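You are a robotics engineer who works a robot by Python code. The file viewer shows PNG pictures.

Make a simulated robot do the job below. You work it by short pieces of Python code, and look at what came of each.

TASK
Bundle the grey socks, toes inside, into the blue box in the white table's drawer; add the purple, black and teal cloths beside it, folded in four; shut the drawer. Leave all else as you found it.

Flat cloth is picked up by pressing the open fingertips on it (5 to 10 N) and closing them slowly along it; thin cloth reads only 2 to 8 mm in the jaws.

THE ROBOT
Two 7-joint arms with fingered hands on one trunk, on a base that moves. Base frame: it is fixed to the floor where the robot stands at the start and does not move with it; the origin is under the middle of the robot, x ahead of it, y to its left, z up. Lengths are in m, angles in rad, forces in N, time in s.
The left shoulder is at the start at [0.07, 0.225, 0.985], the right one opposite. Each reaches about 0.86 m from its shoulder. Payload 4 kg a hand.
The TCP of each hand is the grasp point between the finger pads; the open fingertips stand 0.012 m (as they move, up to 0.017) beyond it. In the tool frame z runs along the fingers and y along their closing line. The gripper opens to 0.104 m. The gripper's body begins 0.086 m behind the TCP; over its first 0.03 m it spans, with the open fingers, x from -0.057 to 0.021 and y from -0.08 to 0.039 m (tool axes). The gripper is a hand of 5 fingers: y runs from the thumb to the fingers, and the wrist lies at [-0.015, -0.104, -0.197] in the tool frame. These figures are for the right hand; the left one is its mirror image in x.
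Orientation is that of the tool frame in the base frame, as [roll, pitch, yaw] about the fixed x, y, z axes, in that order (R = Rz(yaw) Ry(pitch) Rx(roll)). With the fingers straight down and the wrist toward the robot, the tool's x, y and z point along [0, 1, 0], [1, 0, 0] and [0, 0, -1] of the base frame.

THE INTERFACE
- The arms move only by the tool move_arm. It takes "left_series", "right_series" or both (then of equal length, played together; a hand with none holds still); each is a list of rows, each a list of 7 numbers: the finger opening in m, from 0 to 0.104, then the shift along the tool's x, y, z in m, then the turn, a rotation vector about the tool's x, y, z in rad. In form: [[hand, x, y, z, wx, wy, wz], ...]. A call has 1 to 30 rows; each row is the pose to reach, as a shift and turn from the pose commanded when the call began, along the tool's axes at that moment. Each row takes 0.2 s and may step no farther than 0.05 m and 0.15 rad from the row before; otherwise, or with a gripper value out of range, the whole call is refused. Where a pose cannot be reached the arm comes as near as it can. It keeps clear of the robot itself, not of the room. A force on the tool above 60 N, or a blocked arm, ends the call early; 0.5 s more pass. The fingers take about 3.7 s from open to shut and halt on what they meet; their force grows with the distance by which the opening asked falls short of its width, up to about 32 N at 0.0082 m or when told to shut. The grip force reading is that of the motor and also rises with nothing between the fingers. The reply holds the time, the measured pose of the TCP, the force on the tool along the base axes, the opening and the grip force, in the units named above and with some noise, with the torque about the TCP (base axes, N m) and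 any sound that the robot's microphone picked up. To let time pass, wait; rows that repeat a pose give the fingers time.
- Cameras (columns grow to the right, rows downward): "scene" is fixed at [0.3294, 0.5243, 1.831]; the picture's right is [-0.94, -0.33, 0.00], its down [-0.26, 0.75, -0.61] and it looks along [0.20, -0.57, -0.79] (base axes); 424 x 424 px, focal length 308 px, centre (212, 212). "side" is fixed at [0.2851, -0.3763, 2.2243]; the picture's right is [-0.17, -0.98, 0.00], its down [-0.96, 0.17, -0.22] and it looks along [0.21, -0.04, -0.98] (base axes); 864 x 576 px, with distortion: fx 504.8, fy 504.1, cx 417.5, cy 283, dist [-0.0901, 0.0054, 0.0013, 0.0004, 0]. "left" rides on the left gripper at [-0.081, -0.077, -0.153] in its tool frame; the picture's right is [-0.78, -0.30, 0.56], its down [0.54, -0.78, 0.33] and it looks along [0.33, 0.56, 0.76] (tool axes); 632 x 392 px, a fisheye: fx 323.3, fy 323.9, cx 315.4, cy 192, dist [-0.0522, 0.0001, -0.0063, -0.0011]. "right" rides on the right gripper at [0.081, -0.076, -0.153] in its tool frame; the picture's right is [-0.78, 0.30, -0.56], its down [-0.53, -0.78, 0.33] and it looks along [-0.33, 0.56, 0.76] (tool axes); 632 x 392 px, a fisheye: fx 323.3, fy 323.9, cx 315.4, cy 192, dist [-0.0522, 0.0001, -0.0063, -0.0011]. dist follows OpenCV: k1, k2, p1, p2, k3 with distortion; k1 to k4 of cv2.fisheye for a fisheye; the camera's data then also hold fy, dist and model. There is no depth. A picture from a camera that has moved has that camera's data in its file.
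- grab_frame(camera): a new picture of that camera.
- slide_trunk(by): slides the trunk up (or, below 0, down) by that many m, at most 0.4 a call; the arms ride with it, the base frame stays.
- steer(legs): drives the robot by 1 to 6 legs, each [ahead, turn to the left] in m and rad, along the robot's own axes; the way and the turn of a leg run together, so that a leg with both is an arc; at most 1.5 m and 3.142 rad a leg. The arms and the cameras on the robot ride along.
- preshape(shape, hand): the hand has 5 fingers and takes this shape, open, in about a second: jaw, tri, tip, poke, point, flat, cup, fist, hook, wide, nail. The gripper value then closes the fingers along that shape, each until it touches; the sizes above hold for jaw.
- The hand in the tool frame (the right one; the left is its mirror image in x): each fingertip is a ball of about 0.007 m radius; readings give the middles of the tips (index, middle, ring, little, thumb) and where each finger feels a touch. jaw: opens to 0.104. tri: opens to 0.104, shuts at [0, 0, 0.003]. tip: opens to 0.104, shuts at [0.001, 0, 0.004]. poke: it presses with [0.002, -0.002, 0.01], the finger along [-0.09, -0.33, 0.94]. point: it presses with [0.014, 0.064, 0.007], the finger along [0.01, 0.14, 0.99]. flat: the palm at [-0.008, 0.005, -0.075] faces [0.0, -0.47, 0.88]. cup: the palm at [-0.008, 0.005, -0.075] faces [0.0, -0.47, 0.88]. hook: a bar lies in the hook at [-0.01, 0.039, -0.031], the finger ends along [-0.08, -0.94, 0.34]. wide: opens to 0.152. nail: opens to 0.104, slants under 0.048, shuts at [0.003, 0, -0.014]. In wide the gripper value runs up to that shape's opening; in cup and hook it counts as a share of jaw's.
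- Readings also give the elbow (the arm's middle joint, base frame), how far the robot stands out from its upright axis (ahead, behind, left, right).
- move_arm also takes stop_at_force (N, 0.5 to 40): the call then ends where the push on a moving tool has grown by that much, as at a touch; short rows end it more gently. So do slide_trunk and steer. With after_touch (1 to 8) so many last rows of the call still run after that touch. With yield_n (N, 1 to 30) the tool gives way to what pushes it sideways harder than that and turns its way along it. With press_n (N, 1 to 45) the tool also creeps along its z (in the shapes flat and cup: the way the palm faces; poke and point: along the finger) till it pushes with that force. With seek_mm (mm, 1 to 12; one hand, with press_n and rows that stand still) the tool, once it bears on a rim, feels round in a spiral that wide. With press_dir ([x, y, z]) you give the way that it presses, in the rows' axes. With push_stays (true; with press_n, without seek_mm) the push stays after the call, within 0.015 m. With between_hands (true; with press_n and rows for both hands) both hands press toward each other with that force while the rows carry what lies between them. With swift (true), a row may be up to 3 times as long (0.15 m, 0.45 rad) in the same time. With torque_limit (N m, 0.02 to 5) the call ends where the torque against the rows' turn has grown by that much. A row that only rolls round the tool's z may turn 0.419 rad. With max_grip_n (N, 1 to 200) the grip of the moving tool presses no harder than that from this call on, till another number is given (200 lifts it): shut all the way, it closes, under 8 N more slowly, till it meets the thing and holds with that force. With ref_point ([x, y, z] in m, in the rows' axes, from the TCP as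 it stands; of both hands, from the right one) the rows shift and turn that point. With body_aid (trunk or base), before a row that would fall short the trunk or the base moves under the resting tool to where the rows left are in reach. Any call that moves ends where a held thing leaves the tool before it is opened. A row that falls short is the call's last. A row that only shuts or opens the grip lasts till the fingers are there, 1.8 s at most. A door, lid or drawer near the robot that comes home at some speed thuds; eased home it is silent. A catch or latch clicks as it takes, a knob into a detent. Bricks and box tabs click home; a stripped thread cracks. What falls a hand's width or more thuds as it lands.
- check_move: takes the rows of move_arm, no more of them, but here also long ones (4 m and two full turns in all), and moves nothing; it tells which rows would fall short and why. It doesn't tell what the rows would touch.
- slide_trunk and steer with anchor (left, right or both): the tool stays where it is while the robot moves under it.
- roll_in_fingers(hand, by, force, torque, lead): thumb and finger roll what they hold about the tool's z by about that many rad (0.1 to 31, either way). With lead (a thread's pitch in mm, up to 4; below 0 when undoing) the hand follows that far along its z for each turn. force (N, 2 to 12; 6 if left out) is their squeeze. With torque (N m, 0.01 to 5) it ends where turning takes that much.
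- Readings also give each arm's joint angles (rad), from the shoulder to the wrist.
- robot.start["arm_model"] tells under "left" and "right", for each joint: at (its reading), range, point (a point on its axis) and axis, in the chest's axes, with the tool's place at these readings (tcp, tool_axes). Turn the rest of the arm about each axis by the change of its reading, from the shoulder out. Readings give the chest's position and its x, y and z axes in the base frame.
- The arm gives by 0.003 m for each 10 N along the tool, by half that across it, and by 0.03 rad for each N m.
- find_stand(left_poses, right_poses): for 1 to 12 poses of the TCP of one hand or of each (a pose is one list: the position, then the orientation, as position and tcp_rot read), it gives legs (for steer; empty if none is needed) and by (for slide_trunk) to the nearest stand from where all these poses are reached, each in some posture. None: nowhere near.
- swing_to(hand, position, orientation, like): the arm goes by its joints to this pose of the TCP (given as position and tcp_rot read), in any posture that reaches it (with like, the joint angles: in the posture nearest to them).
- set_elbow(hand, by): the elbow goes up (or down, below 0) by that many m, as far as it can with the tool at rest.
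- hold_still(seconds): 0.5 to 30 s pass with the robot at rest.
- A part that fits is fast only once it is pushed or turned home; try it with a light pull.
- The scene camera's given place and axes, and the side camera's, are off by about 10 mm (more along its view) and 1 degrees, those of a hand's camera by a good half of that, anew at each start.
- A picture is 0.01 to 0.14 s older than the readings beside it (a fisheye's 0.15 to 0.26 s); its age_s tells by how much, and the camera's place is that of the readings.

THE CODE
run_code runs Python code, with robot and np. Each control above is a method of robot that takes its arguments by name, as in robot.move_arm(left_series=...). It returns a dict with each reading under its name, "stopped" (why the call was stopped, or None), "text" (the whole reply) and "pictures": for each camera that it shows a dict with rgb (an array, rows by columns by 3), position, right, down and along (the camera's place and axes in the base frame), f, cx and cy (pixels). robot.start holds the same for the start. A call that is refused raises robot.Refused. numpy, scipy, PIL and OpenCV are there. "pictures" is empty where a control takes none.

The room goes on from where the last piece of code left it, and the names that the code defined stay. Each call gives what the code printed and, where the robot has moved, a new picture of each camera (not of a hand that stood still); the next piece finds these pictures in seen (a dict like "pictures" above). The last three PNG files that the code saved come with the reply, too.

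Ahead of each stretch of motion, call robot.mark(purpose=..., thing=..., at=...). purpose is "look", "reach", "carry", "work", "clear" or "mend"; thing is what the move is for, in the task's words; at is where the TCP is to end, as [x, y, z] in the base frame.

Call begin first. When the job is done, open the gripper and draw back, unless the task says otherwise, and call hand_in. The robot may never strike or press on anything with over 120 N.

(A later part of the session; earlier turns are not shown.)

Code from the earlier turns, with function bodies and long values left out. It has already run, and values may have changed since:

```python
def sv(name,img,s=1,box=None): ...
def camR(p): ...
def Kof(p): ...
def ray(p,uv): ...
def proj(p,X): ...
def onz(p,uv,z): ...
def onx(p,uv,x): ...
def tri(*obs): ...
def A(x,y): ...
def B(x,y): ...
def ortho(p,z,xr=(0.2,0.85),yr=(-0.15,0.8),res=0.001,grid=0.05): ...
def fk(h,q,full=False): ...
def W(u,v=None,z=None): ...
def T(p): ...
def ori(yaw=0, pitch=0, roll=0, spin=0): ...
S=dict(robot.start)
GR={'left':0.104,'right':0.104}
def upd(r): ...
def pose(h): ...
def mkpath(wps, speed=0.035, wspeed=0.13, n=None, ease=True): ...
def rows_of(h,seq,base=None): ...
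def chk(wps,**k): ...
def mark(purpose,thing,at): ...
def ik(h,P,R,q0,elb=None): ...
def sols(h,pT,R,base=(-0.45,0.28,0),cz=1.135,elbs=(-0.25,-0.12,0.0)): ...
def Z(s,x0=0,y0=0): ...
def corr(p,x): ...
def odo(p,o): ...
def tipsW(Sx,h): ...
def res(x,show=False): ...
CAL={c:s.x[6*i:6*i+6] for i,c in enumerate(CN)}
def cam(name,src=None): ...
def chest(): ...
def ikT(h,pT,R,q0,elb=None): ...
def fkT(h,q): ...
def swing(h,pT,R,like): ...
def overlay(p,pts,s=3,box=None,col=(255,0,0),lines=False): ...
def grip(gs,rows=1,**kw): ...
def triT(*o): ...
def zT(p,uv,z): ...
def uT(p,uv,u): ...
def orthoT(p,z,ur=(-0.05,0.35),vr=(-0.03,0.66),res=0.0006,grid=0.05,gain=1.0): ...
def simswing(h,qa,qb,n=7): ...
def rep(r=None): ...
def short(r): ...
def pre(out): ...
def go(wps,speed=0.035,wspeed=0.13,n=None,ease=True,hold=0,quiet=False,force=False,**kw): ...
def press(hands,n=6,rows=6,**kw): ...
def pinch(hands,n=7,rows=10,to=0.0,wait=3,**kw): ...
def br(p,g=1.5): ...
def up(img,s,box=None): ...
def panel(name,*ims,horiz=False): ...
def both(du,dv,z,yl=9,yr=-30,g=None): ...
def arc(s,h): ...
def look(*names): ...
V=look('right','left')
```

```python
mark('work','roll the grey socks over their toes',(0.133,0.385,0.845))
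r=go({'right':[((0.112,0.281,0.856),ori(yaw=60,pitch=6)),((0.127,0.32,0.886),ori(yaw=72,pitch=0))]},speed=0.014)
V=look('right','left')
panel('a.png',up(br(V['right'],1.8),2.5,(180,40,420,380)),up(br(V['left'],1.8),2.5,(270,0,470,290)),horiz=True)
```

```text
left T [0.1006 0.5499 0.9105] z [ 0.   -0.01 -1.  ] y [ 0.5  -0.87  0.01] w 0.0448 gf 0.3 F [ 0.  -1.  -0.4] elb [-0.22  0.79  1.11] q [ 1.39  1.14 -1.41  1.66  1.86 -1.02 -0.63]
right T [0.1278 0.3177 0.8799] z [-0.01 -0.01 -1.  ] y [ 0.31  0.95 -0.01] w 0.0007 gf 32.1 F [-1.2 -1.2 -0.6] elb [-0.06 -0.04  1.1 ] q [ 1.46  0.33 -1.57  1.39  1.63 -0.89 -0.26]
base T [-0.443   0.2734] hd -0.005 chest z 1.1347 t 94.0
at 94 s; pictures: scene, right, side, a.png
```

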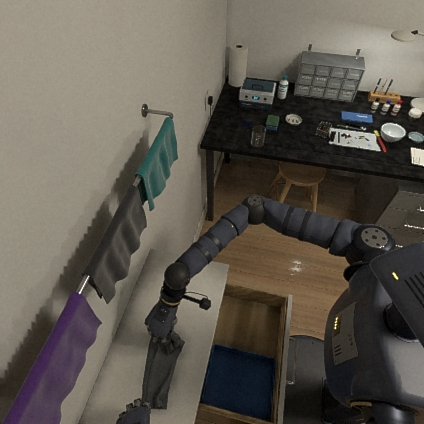

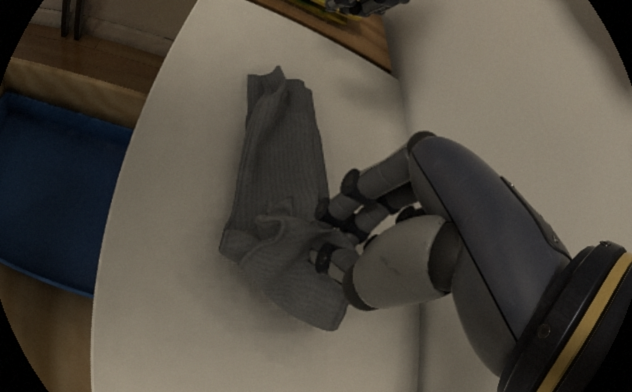

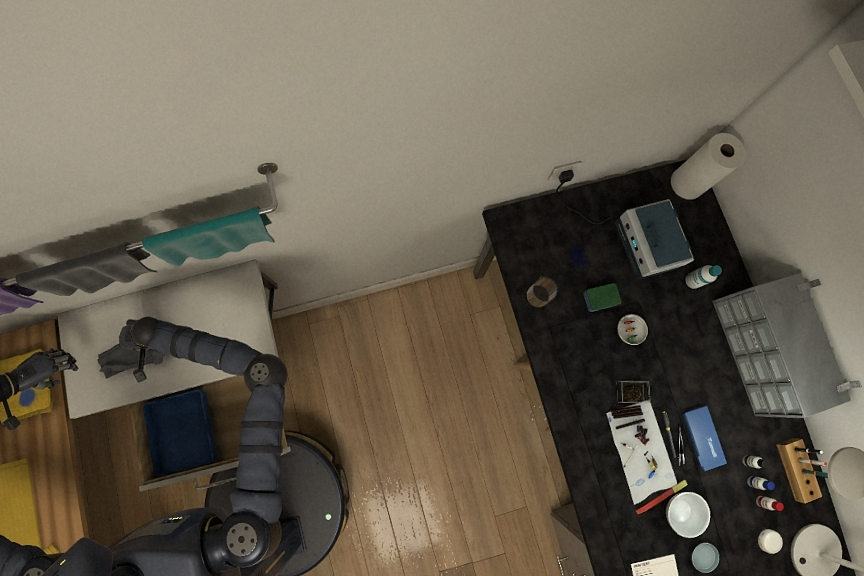

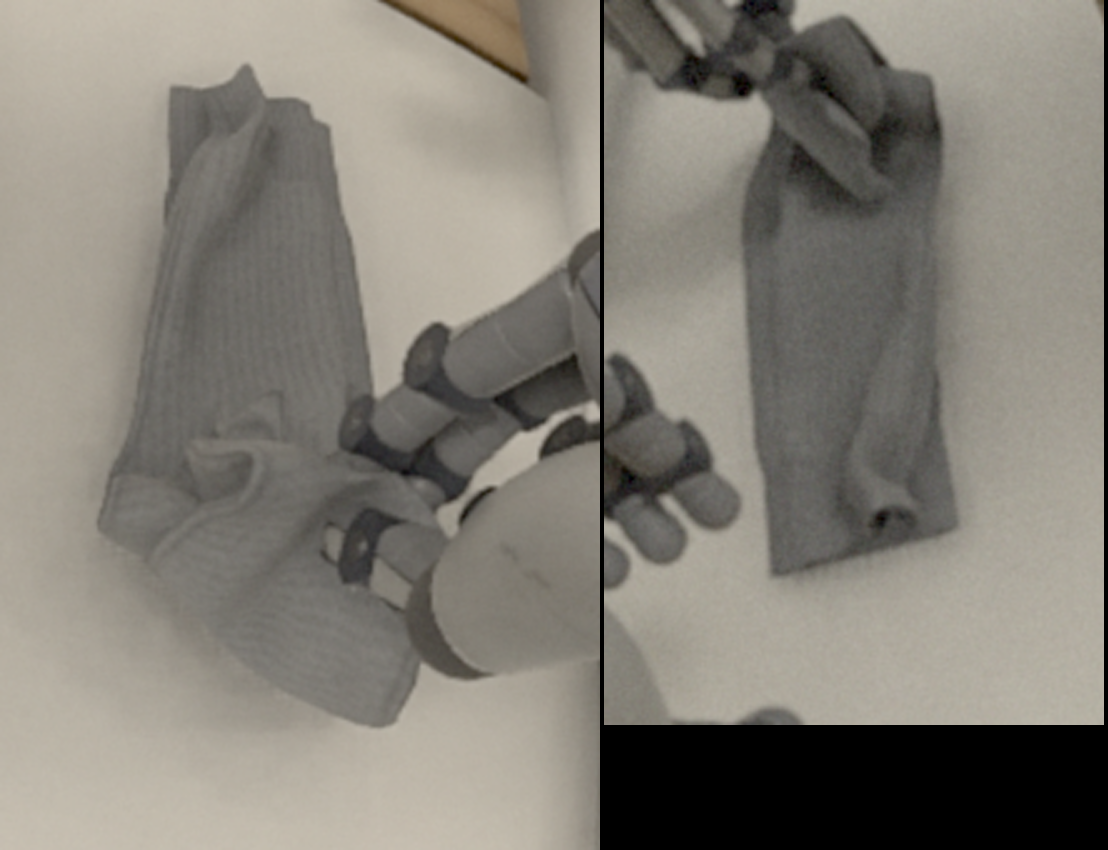

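```python
r=go({'right':[((0.134,0.355,0.872),ori(yaw=85,pitch=-6)),((0.134,0.378,0.842),ori(yaw=92,pitch=-10))]},speed=0.012)
V=look('right','left')
panel('a.png',up(br(V['right'],1.8),2.5,(180,40,420,380)),up(br(V['left'],1.8),2.5,(270,0,470,290)),horiz=True)
```

```text
left T [0.1006 0.5499 0.9105] z [ 0.   -0.01 -1.  ] y [ 0.5  -0.87  0.01] w 0.0448 gf 0.1 F [ 0.3 -0.6 -0.3] elb [-0.22  0.79  1.11] q [ 1.39  1.14 -1.41  1.66  1.86 -1.02 -0.63]
right T [0.1337 0.3788 0.8418] z [ 0.01 -0.17 -0.99] y [-0.03  0.98 -0.17] w 0.0004 gf 32.1 F [-1.4 -1.2  0.7] elb [-0.05  0.08  1.08] q [ 1.4  -0.03 -1.54  0.9   1.74 -1.13 -0.76]
base T [-0.443   0.2734] hd -0.005 chest z 1.1348 t 97.0
at 97 s; pictures: scene, right, side, a.png
```

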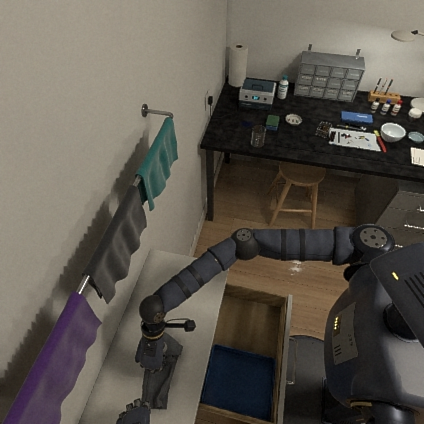

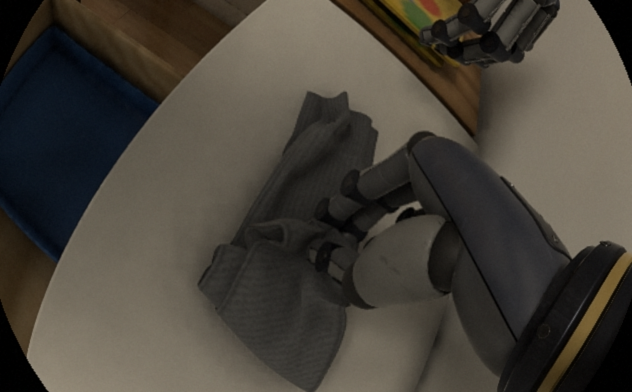

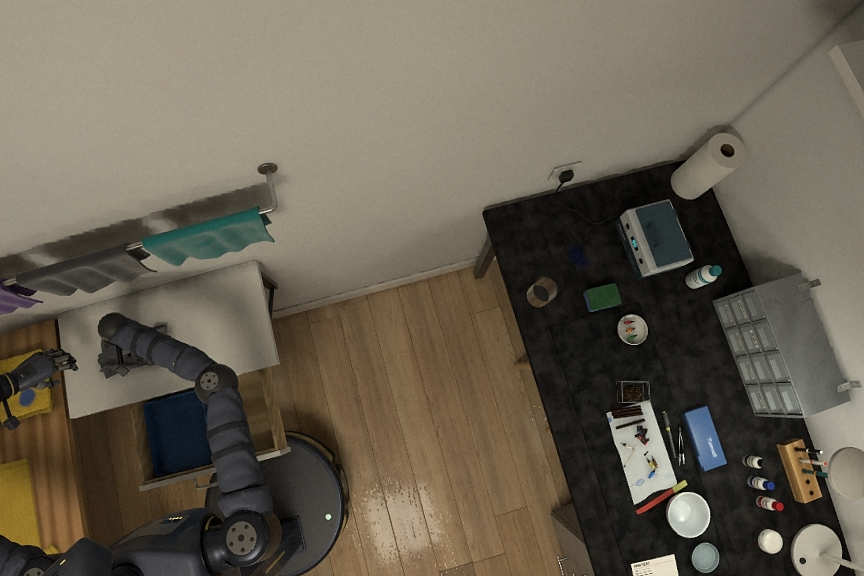

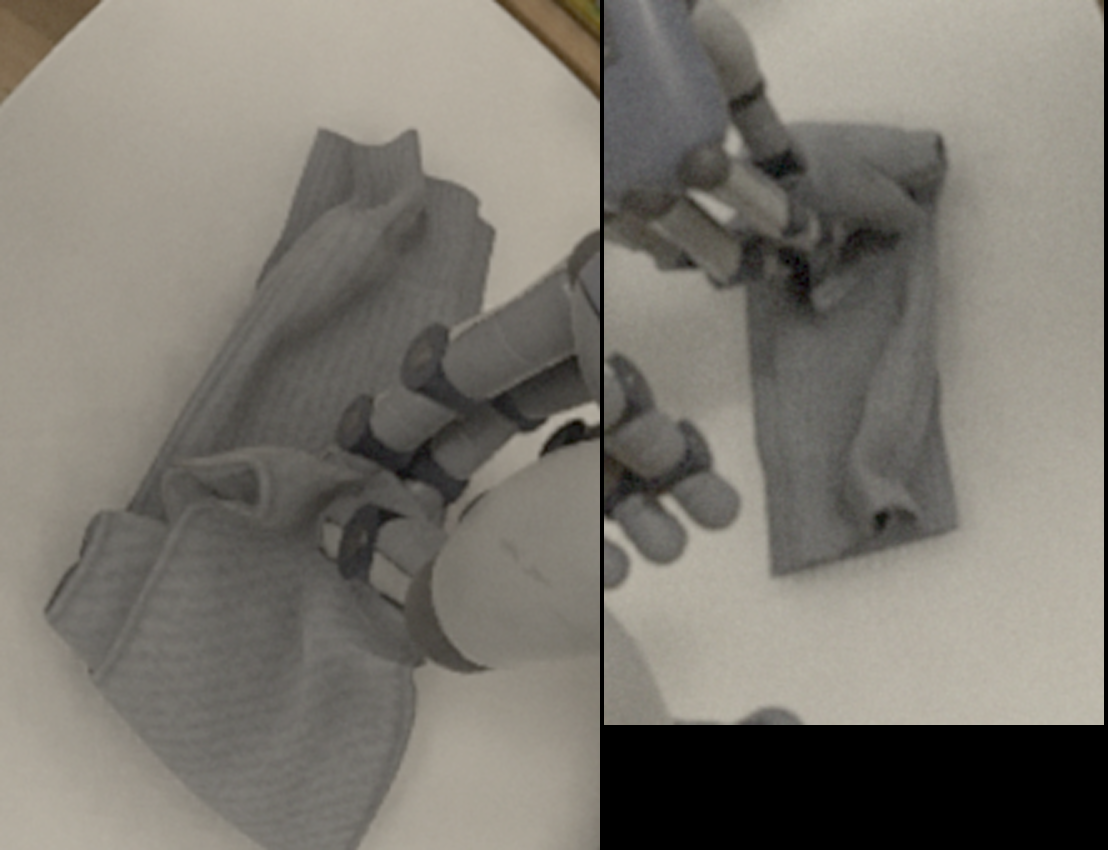

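```python
mark('clear','grey socks',(0.10,0.26,0.90))
r=go({'right':[((0.134,0.379,0.836),None,0.0)]},n=1,ease=False,quiet=True)
r=grip({'right':0.028},1)
r=go({'right':[((0.132,0.372,0.875),ori(yaw=88,pitch=-6),0.034),((0.105,0.27,0.90),ori(yaw=65,pitch=5),0.06)]},speed=0.025)
V=look('right','left','side','scene')
panel('a.png',up(br(V['right'],1.8),3,(200,30,420,280)),up(br(V['left'],1.8),3,(280,10,470,260)),horiz=True)
panel('b.png',orthoT(V['right'],0.81,(0.03,0.23),(0.25,0.58),gain=1.8,res=0.0005),orthoT(V['left'],0.81,(0.03,0.23),(0.25,0.58),gain=1.8,res=0.0005),horiz=True)
```

```text
left T [0.1006 0.55   0.9104] z [ 0.   -0.01 -1.  ] y [ 0.5  -0.87  0.01] w 0.0448 gf 0.1 F [ 0.3 -0.7 -0.2] elb [-0.22  0.79  1.11] q [ 1.39  1.14 -1.41  1.66  1.86 -1.02 -0.63]
right T [0.1343 0.3791 0.8362] z [ 0.01 -0.17 -0.99] y [-0.03  0.98 -0.17] w 0.0278 gf 0.1 F [-1.7 -0.   0.4] elb [-0.05  0.08  1.08] q [ 1.4  -0.03 -1.54  0.89  1.74 -1.13 -0.77]
base T [-0.443   0.2734] hd -0.005 chest z 1.1348 t 98.9
left T [0.1005 0.5498 0.9106] z [ 0.   -0.01 -1.  ] y [ 0.5  -0.87  0.01] w 0.0448 gf 0.0 F [0.5 1.4 1.2] elb [-0.22  0.79  1.11] q [ 1.39  1.14 -1.41  1.66  1.86 -1.02 -0.63]
right T [0.105  0.2697 0.9004] z [ 0.04  0.08 -1.  ] y [0.42 0.9  0.09] w 0.0592 gf 0.1 F [-1.3  0.9 -0.7] elb [-0.09 -0.12  1.11] q [ 1.48  0.57 -1.59  1.68  1.52 -0.78 -0.04]
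base T [-0.443   0.2734] hd -0.005 chest z 1.1323 t 101.0
at 101 s; pictures: scene, right, side, a.png, b.png
```

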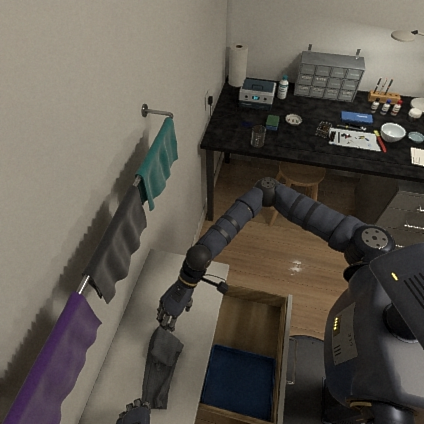

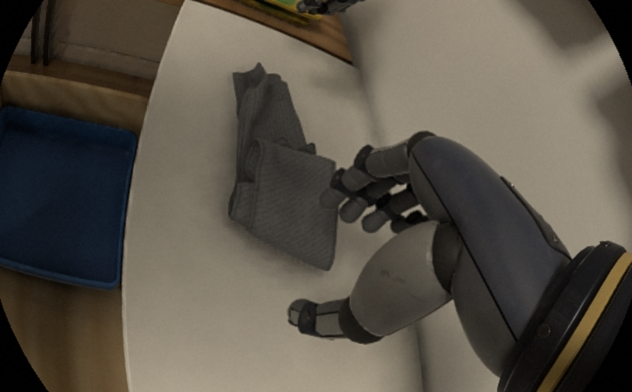

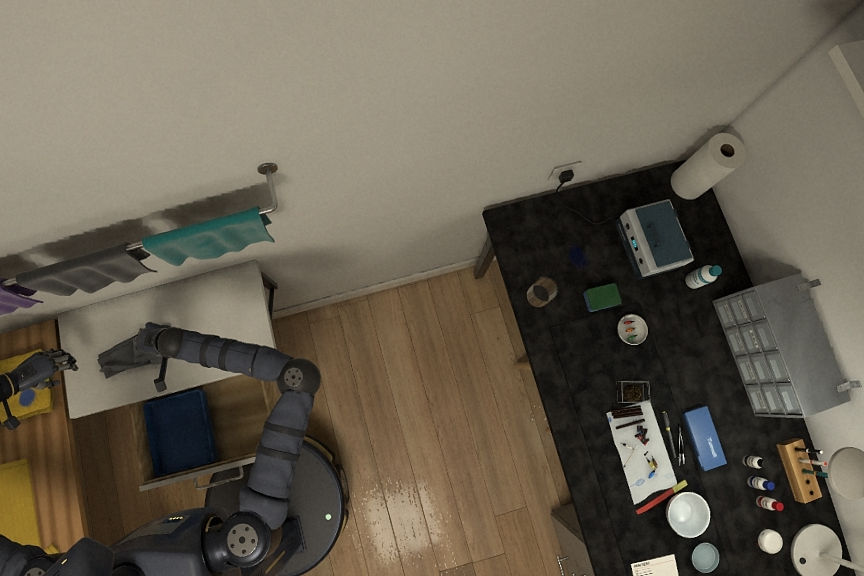

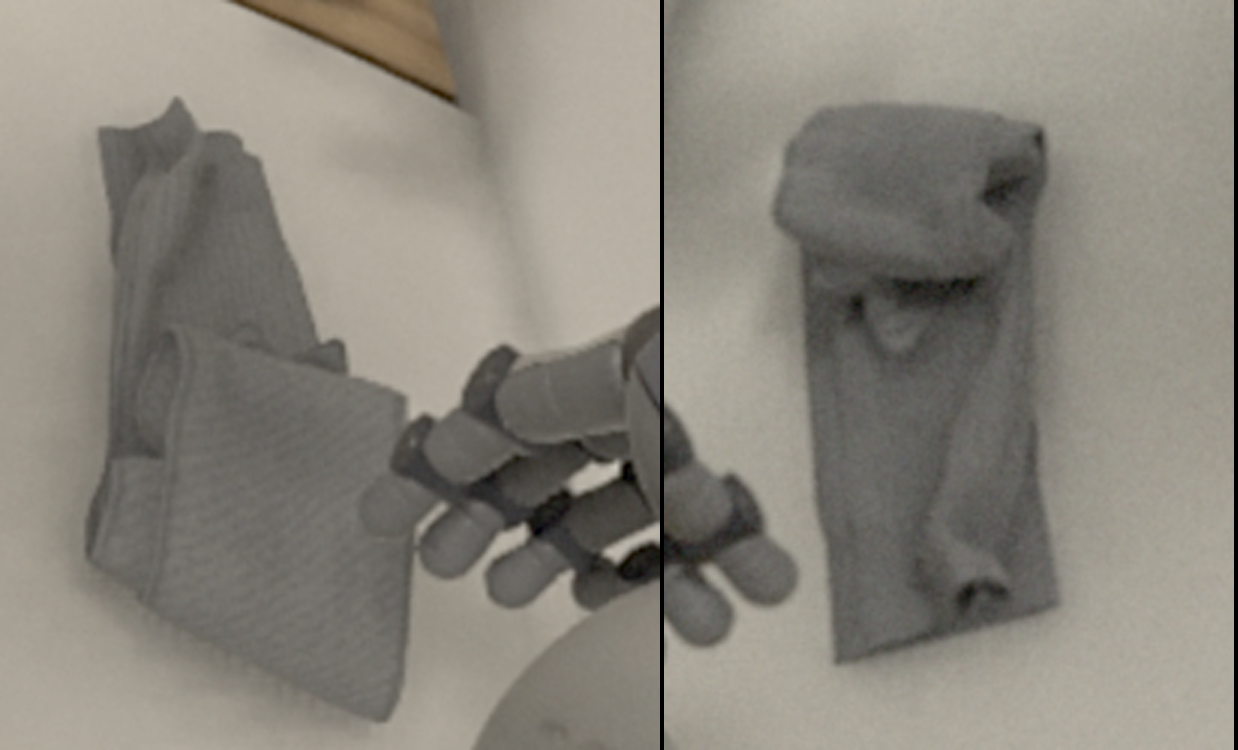

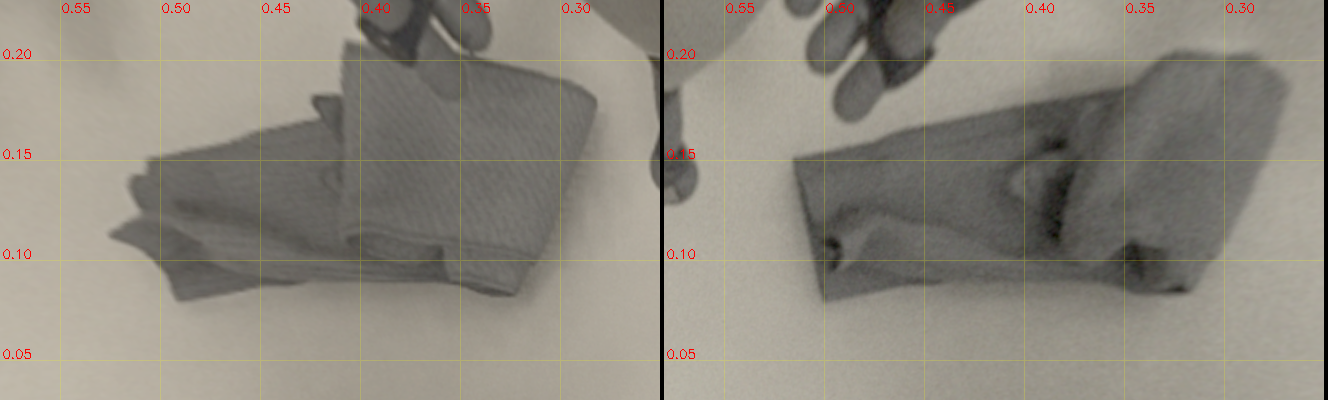

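```python
mark('reach','cuffs of the grey socks',(0.114,0.492,0.814))
r=go({'left':[((0.112,0.498,0.85),ori(yaw=-78,pitch=7),0.036),((0.114,0.493,0.819),ori(yaw=-80,pitch=7),0.036)]},speed=0.02,quiet=True)
r=pinch(['left'],7,9,wait=7)
V=look('right','left')
panel('a.png',up(br(V['right'],1.8),3,(200,0,420,280)),up(br(V['left'],1.8),3,(260,60,470,340)),horiz=True)
```

```text
left T [0.1136 0.4915 0.8131] z [ 0.02 -0.12 -0.99] y [ 0.17 -0.98  0.12] w 0.003 gf 31.3 F [-2.1 -0.2  6.9] elb [-0.17  0.75  1.05] q [ 1.17  0.92 -1.38  1.4   2.06 -1.   -1.18]
right T [0.1045 0.2694 0.9007] z [ 0.04  0.08 -1.  ] y [0.42 0.91 0.09] w 0.0592 gf 0.0 F [-1.5 -0.8 -0.4] elb [-0.09 -0.12  1.11] q [ 1.48  0.57 -1.59  1.67  1.52 -0.78 -0.05]
base T [-0.443   0.2734] hd -0.005 chest z 1.1333 t 109.0
at 109 s; pictures: scene, left, side, a.png
```

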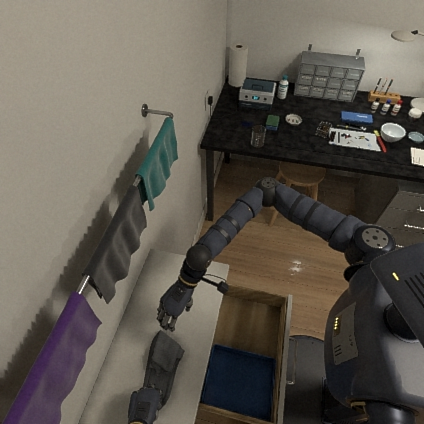

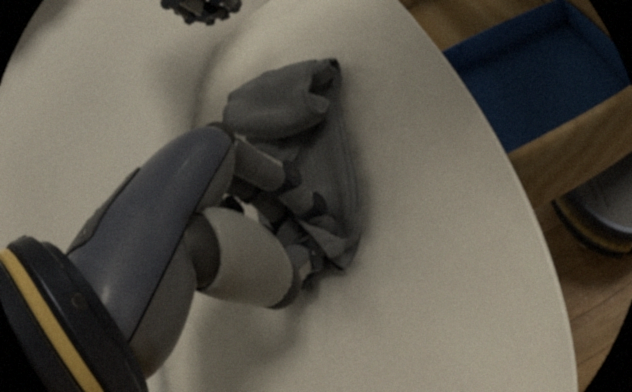

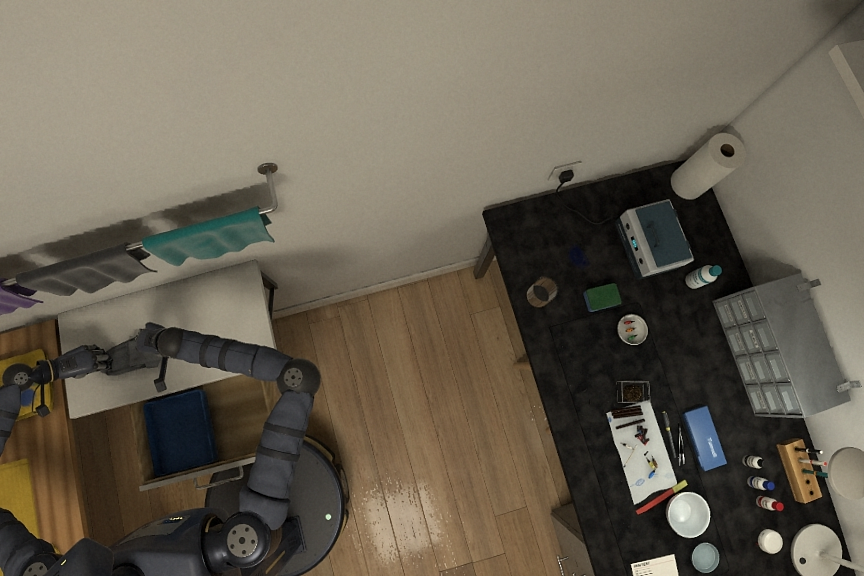

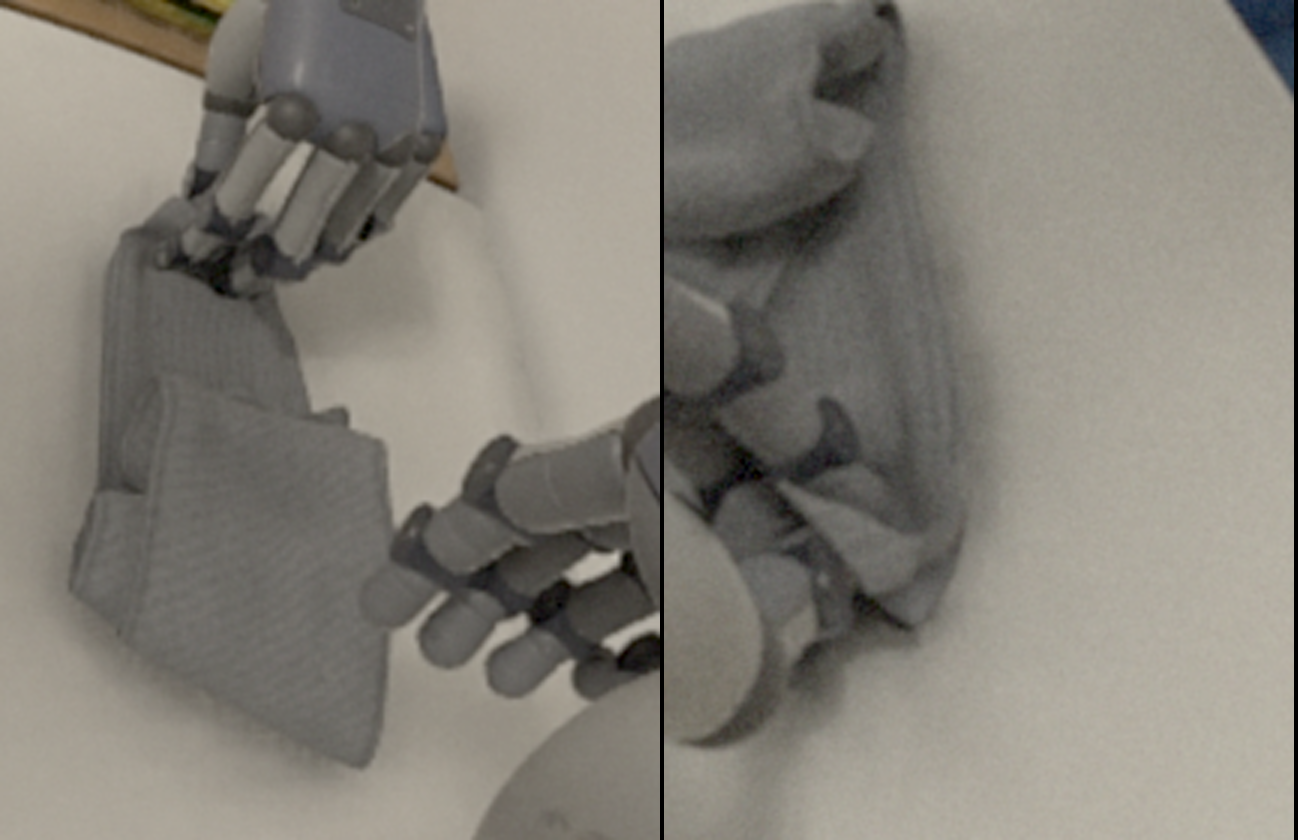

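```python
mark('work','wrap the cuffs over the grey socks',(0.138,0.362,0.853))
r=go({'left':[((0.116,0.476,0.852),ori(yaw=-80,pitch=4)),((0.124,0.438,0.884),ori(yaw=-80,pitch=-2)),((0.133,0.395,0.886),ori(yaw=-80,pitch=-10))],
      'right':[((0.095,0.245,0.905),ori(yaw=63,pitch=6)),((0.085,0.21,0.91),ori(yaw=60,pitch=8)),((0.075,0.18,0.915),ori(yaw=58,pitch=10))]},speed=0.014,wspeed=0.1)
V=look('right','left')
panel('a.png',up(br(V['right'],1.8),3,(200,0,420,280)),up(br(V['left'],1.8),3,(260,60,470,340)),horiz=True)
```

```text
left T [0.1326 0.3957 0.8822] z [-0.03  0.17 -0.99] y [ 0.17 -0.97 -0.17] w 0.0015 gf 32.3 F [ 0.   0.3 -0.3] elb [-0.1   0.67  1.1 ] q [ 1.46  0.63 -1.52  1.42  1.77 -1.16 -0.66]
right T [0.0758 0.1799 0.9149] z [ 0.09  0.14 -0.99] y [0.52 0.84 0.17] w 0.0596 gf 0.0 F [-0.7  1.7 -0.8] elb [-0.16 -0.2   1.11] q [ 1.45  0.9  -1.56  1.95  1.44 -0.71  0.04]
base T [-0.443   0.2734] hd -0.005 chest z 1.1332 t 112.3
at 112 s; pictures: scene, right, left, side, a.png
```

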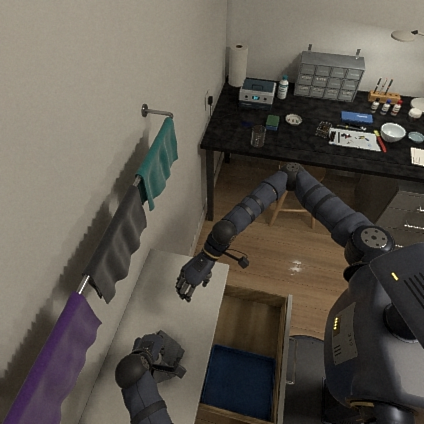

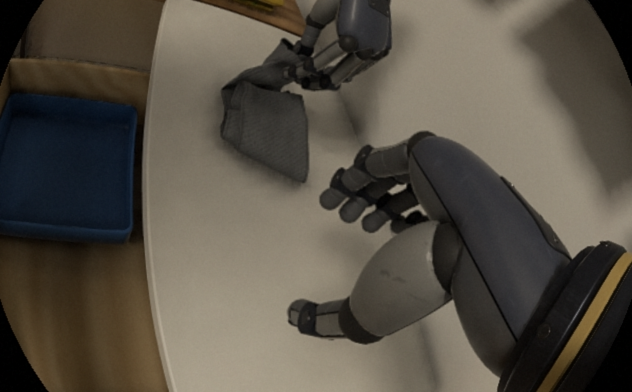

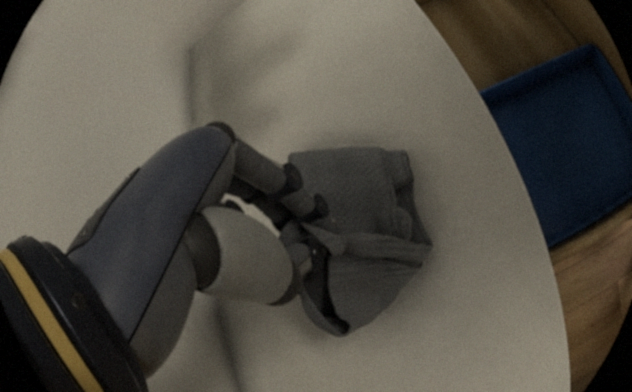

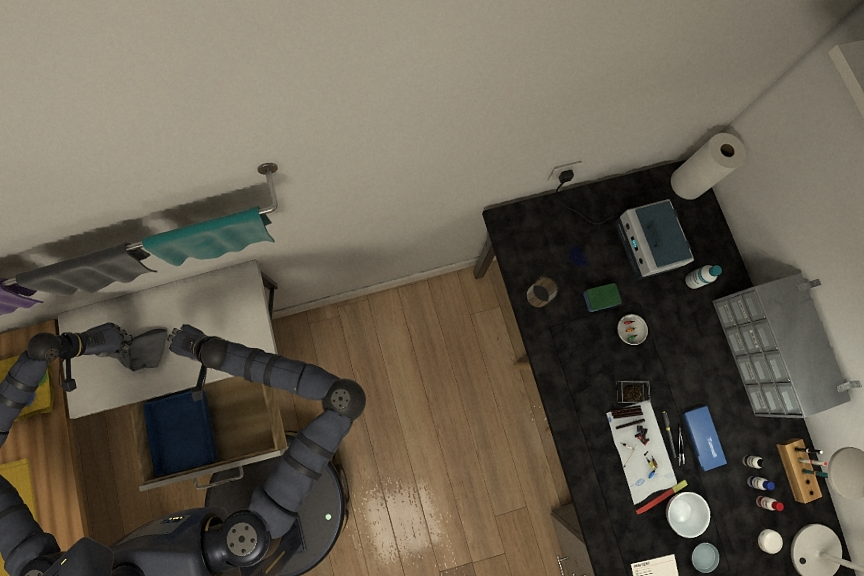

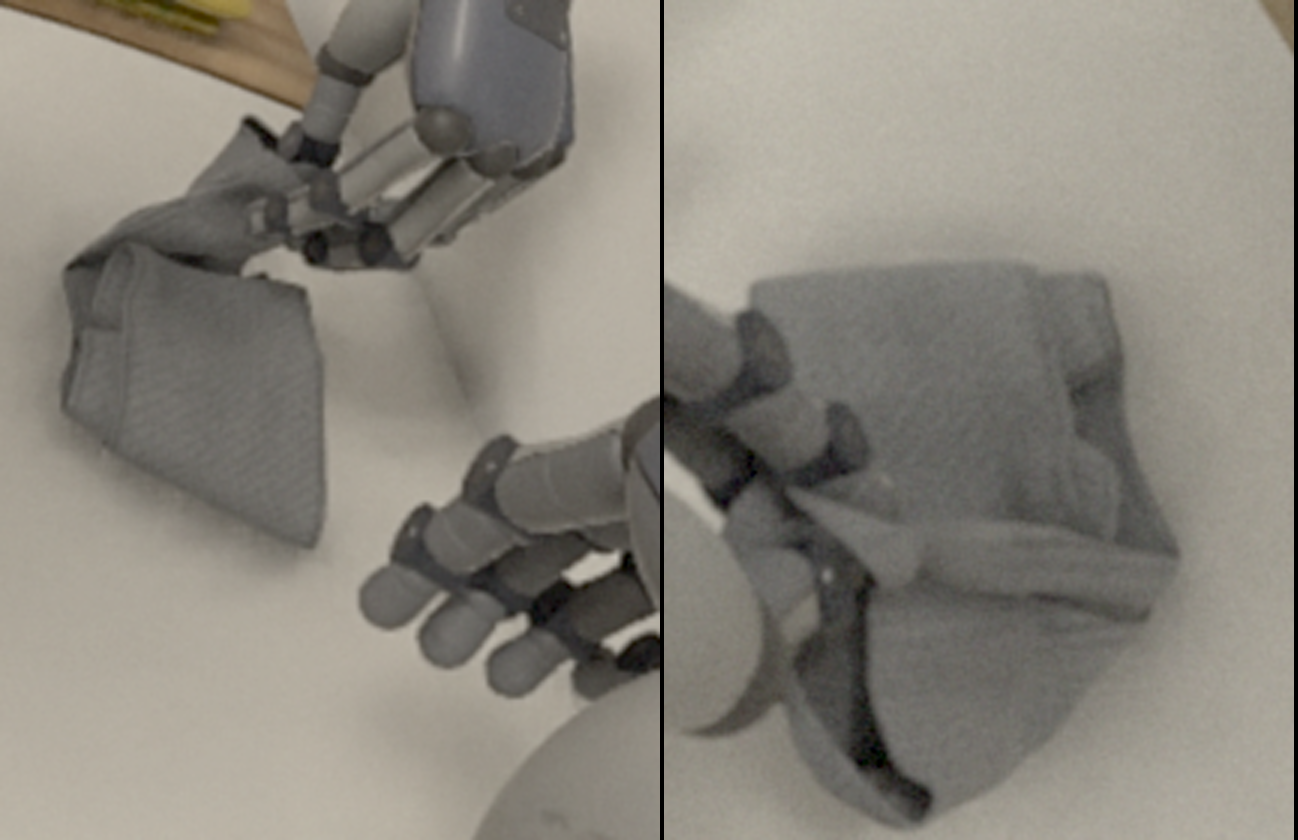

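```python
r=go({'left':[((0.139,0.365,0.874),ori(yaw=-80,pitch=-18)),((0.143,0.345,0.848),ori(yaw=-80,pitch=-24))]},speed=0.011)
V=look('right','left')
panel('a.png',up(br(V['right'],1.8),3,(200,0,420,280)),up(br(V['left'],1.8),3,(260,100,470,380)),horiz=True)
```

```text
left T [0.1433 0.345  0.8478] z [-0.07  0.4  -0.91] y [ 0.16 -0.9  -0.41] w 0.0007 gf 31.5 F [-0.5  0.5 -0.7] elb [-0.06  0.59  1.11] q [ 1.5   0.34 -1.65  1.21  1.66 -1.25 -0.55]
right T [0.0758 0.1802 0.9149] z [ 0.09  0.14 -0.99] y [0.52 0.84 0.17] w 0.0596 gf 0.1 F [-1.1  1.6 -0.9] elb [-0.16 -0.2   1.11] q [ 1.45  0.9  -1.56  1.94  1.44 -0.71  0.04]
base T [-0.443   0.2734] hd -0.005 chest z 1.1337 t 114.4
at 115 s; pictures: scene, left, side, a.png
```

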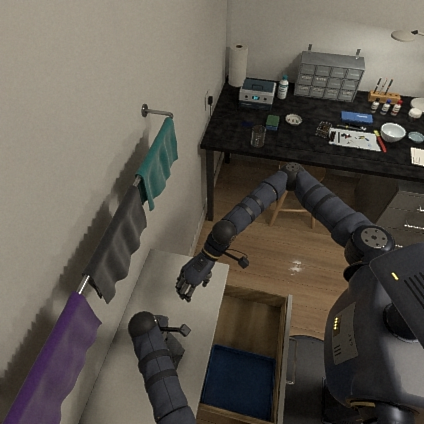

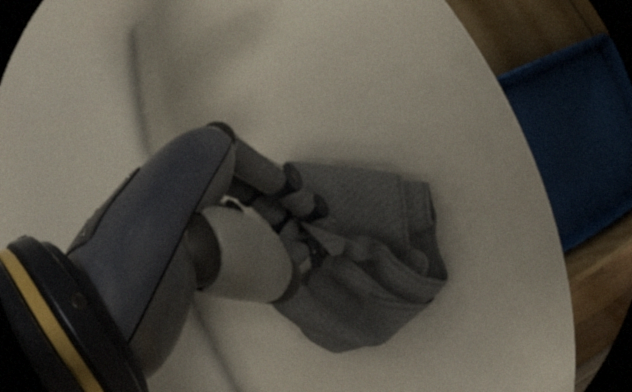

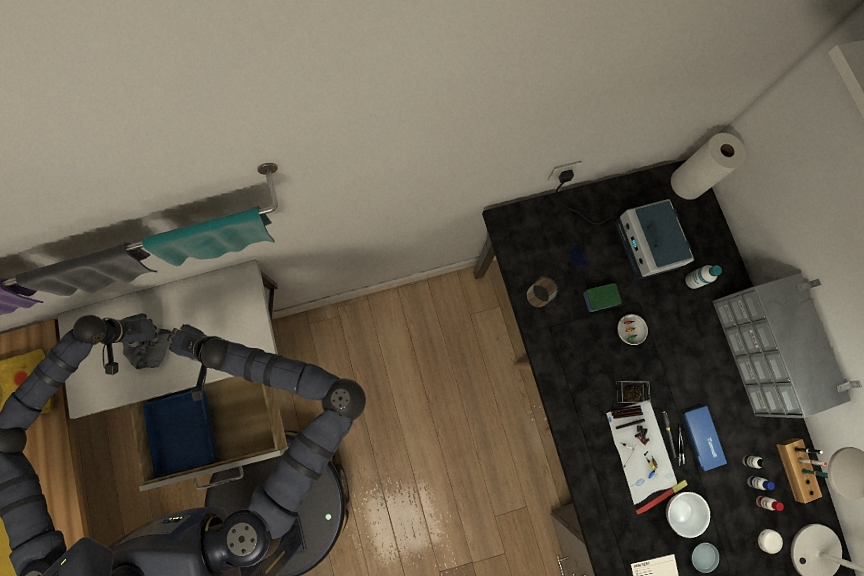

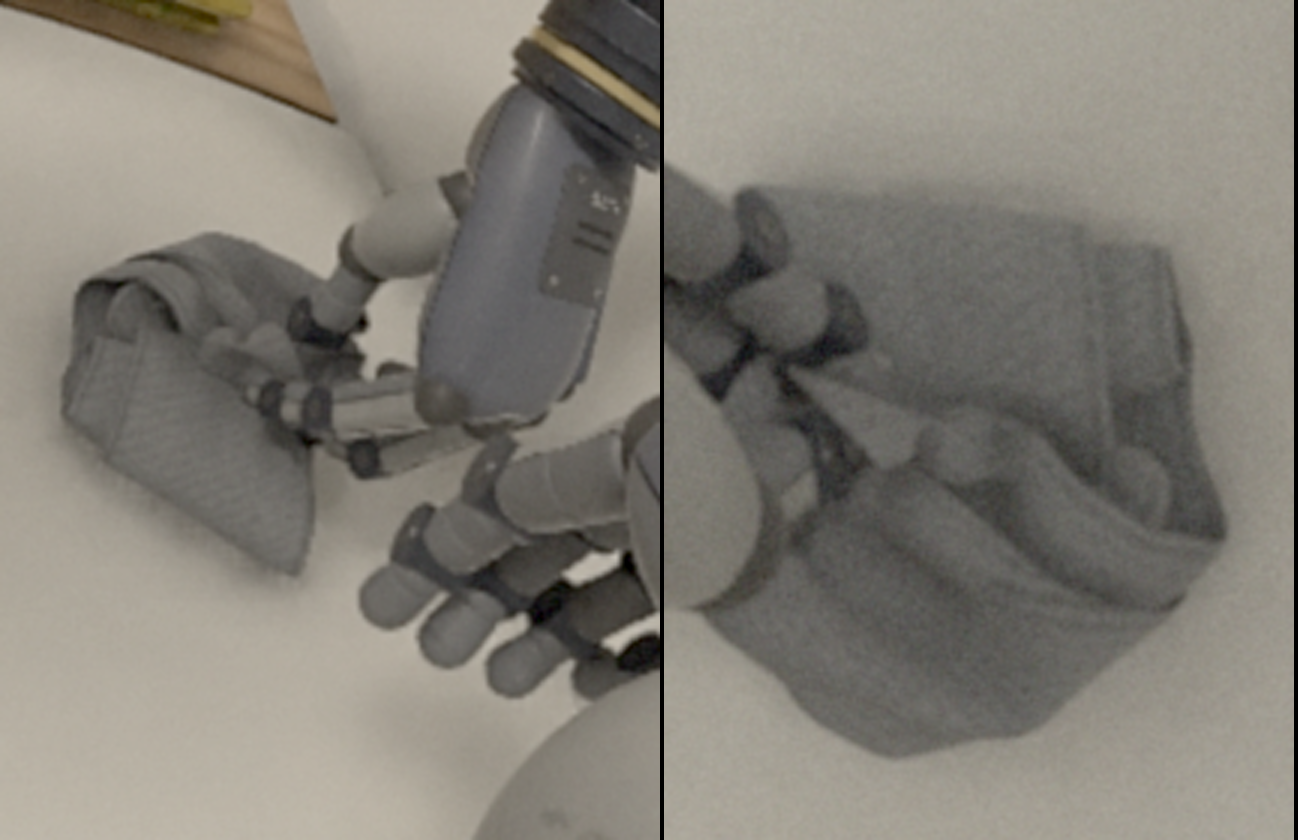

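```python
r=go({'left':[((0.144,0.339,0.836),None,0.0)]},n=2,ease=False,quiet=True)
mark('clear','grey socks',(0.135,0.35,0.89))
r=grip({'left':0.03},1)
r=go({'left':[((0.143,0.338,0.868),ori(yaw=-82,pitch=-18),0.045),((0.135,0.352,0.895),ori(yaw=-95,pitch=0),0.104)]},speed=0.02,hold=3)
V=look('right','left','side','scene')
panel('a.png',up(br(V['right'],1.8),3.5,(190,20,380,220)),up(br(V['left'],1.8),3.5,(260,120,470,340)),horiz=True)
panel('b.png',*[orthoT(V[k],0.82,(0.05,0.23),(0.25,0.47),gain=1.8,res=0.0005) for k in ('right','left','side')],horiz=True)
```

```text
left T [0.144  0.3389 0.8363] z [-0.07  0.4  -0.91] y [ 0.16 -0.9  -0.41] w 0.0307 gf 0.1 F [-2.   1.3  1.6] elb [-0.05  0.58  1.1 ] q [ 1.48  0.32 -1.65  1.19  1.65 -1.24 -0.55]
right T [0.0756 0.1801 0.915 ] z [ 0.09  0.14 -0.99] y [0.52 0.84 0.17] w 0.0596 gf 0.1 F [-1.   1.7 -0.8] elb [-0.16 -0.2   1.11] q [ 1.45  0.9  -1.56  1.94  1.44 -0.71  0.04]
base T [-0.443   0.2734] hd -0.005 chest z 1.1337 t 116.4
left T [0.1345 0.3517 0.895 ] z [-0.  0. -1.] y [-0.09 -1.   -0.  ] w 0.0955 gf 0.0 F [-0.4  1.1  0. ] elb [-0.08  0.65  1.09] q [ 1.4   0.54 -1.41  1.29  1.95 -1.23 -1.01]
right T [0.0756 0.1801 0.9151] z [ 0.09  0.14 -0.99] y [0.52 0.84 0.17] w 0.0596 gf 0.0 F [-1.1  1.5 -1. ] elb [-0.16 -0.2   1.11] q [ 1.46  0.9  -1.56  1.94  1.45 -0.71  0.04]
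base T [-0.443   0.2734] hd -0.005 chest z 1.1328 t 118.6
at 119 s; pictures: scene, left, side, a.png, b.png
```

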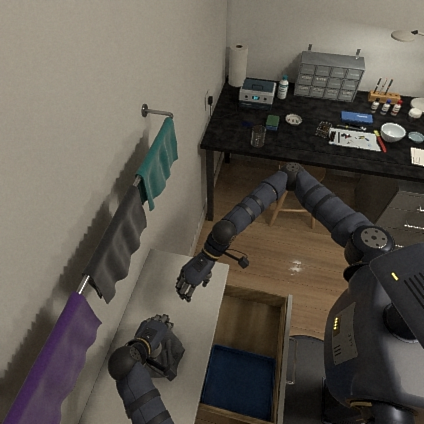

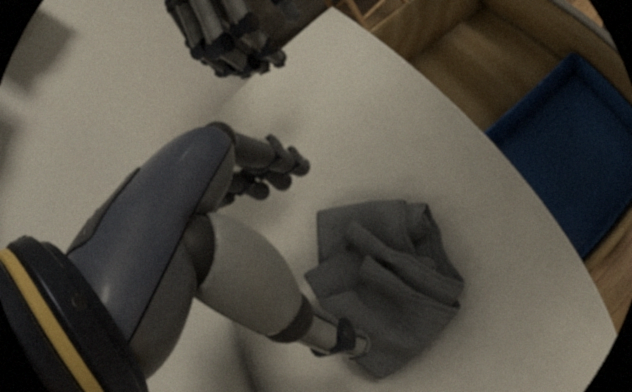

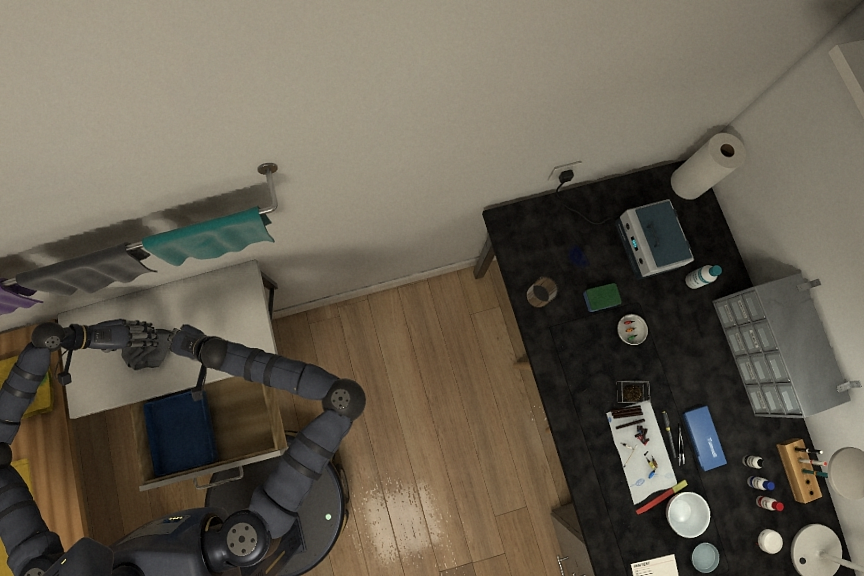

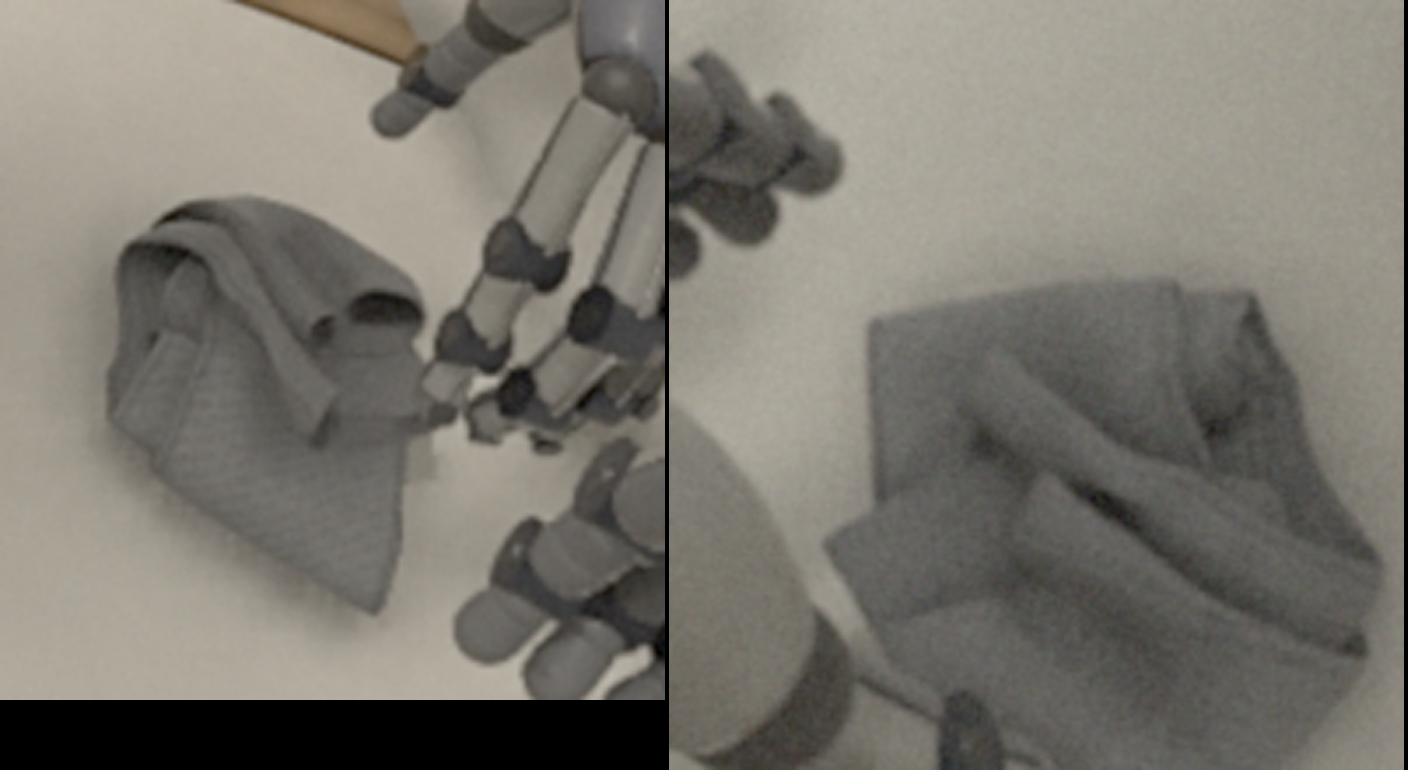

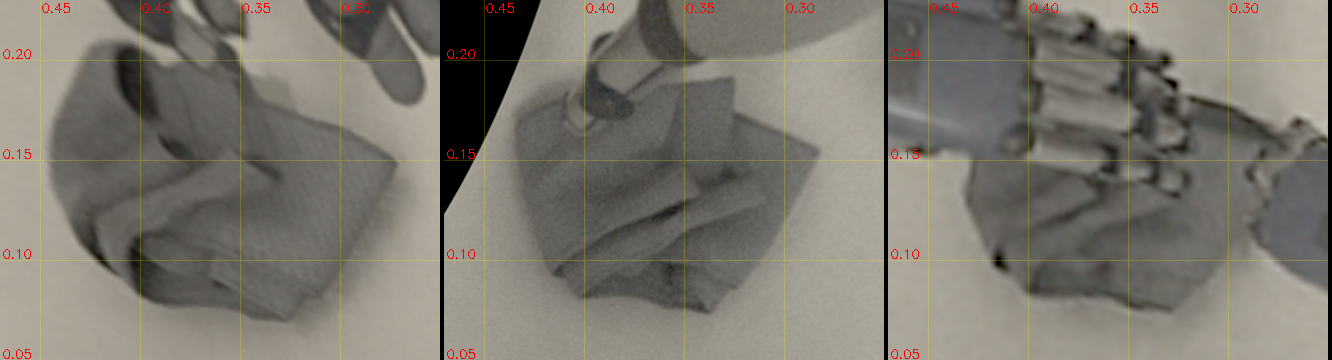

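```python
mark('reach','bundle of grey socks',(0.126,0.364,0.805))
r=upd(robot.preshape(shape='wide',hand='left'));GR['left']=S['left_gripper_width'];rep(r)
print(S['left_fingertips'])
```

```text
left T [0.1346 0.3516 0.895 ] z [-0.  0. -1.] y [-0.09 -1.   -0.  ] w 0.151 gf 0.1 F [-0.4  1.1 -0.1] elb [-0.08  0.65  1.09] q [ 1.4   0.54 -1.41  1.29  1.94 -1.23 -1.01]
right T [0.0756 0.1801 0.915 ] z [ 0.09  0.14 -0.99] y [0.52 0.84 0.17] w 0.0596 gf 0.1 F [-1.   1.7 -0.9] elb [-0.16 -0.2   1.11] q [ 1.46  0.9  -1.56  1.94  1.45 -0.71  0.04]
base T [-0.443   0.2734] hd -0.005 chest z 1.1328 t 119.8
[[-0.0063, 0.0822, -0.0143], [0.0109, 0.0809, -0.0126], [0.027, 0.0796, -0.0138], [0.0454, 0.0739, -0.0335], [0.0004, -0.0827, -0.0133]]
at 120 s; pictures: scene, left, side
```

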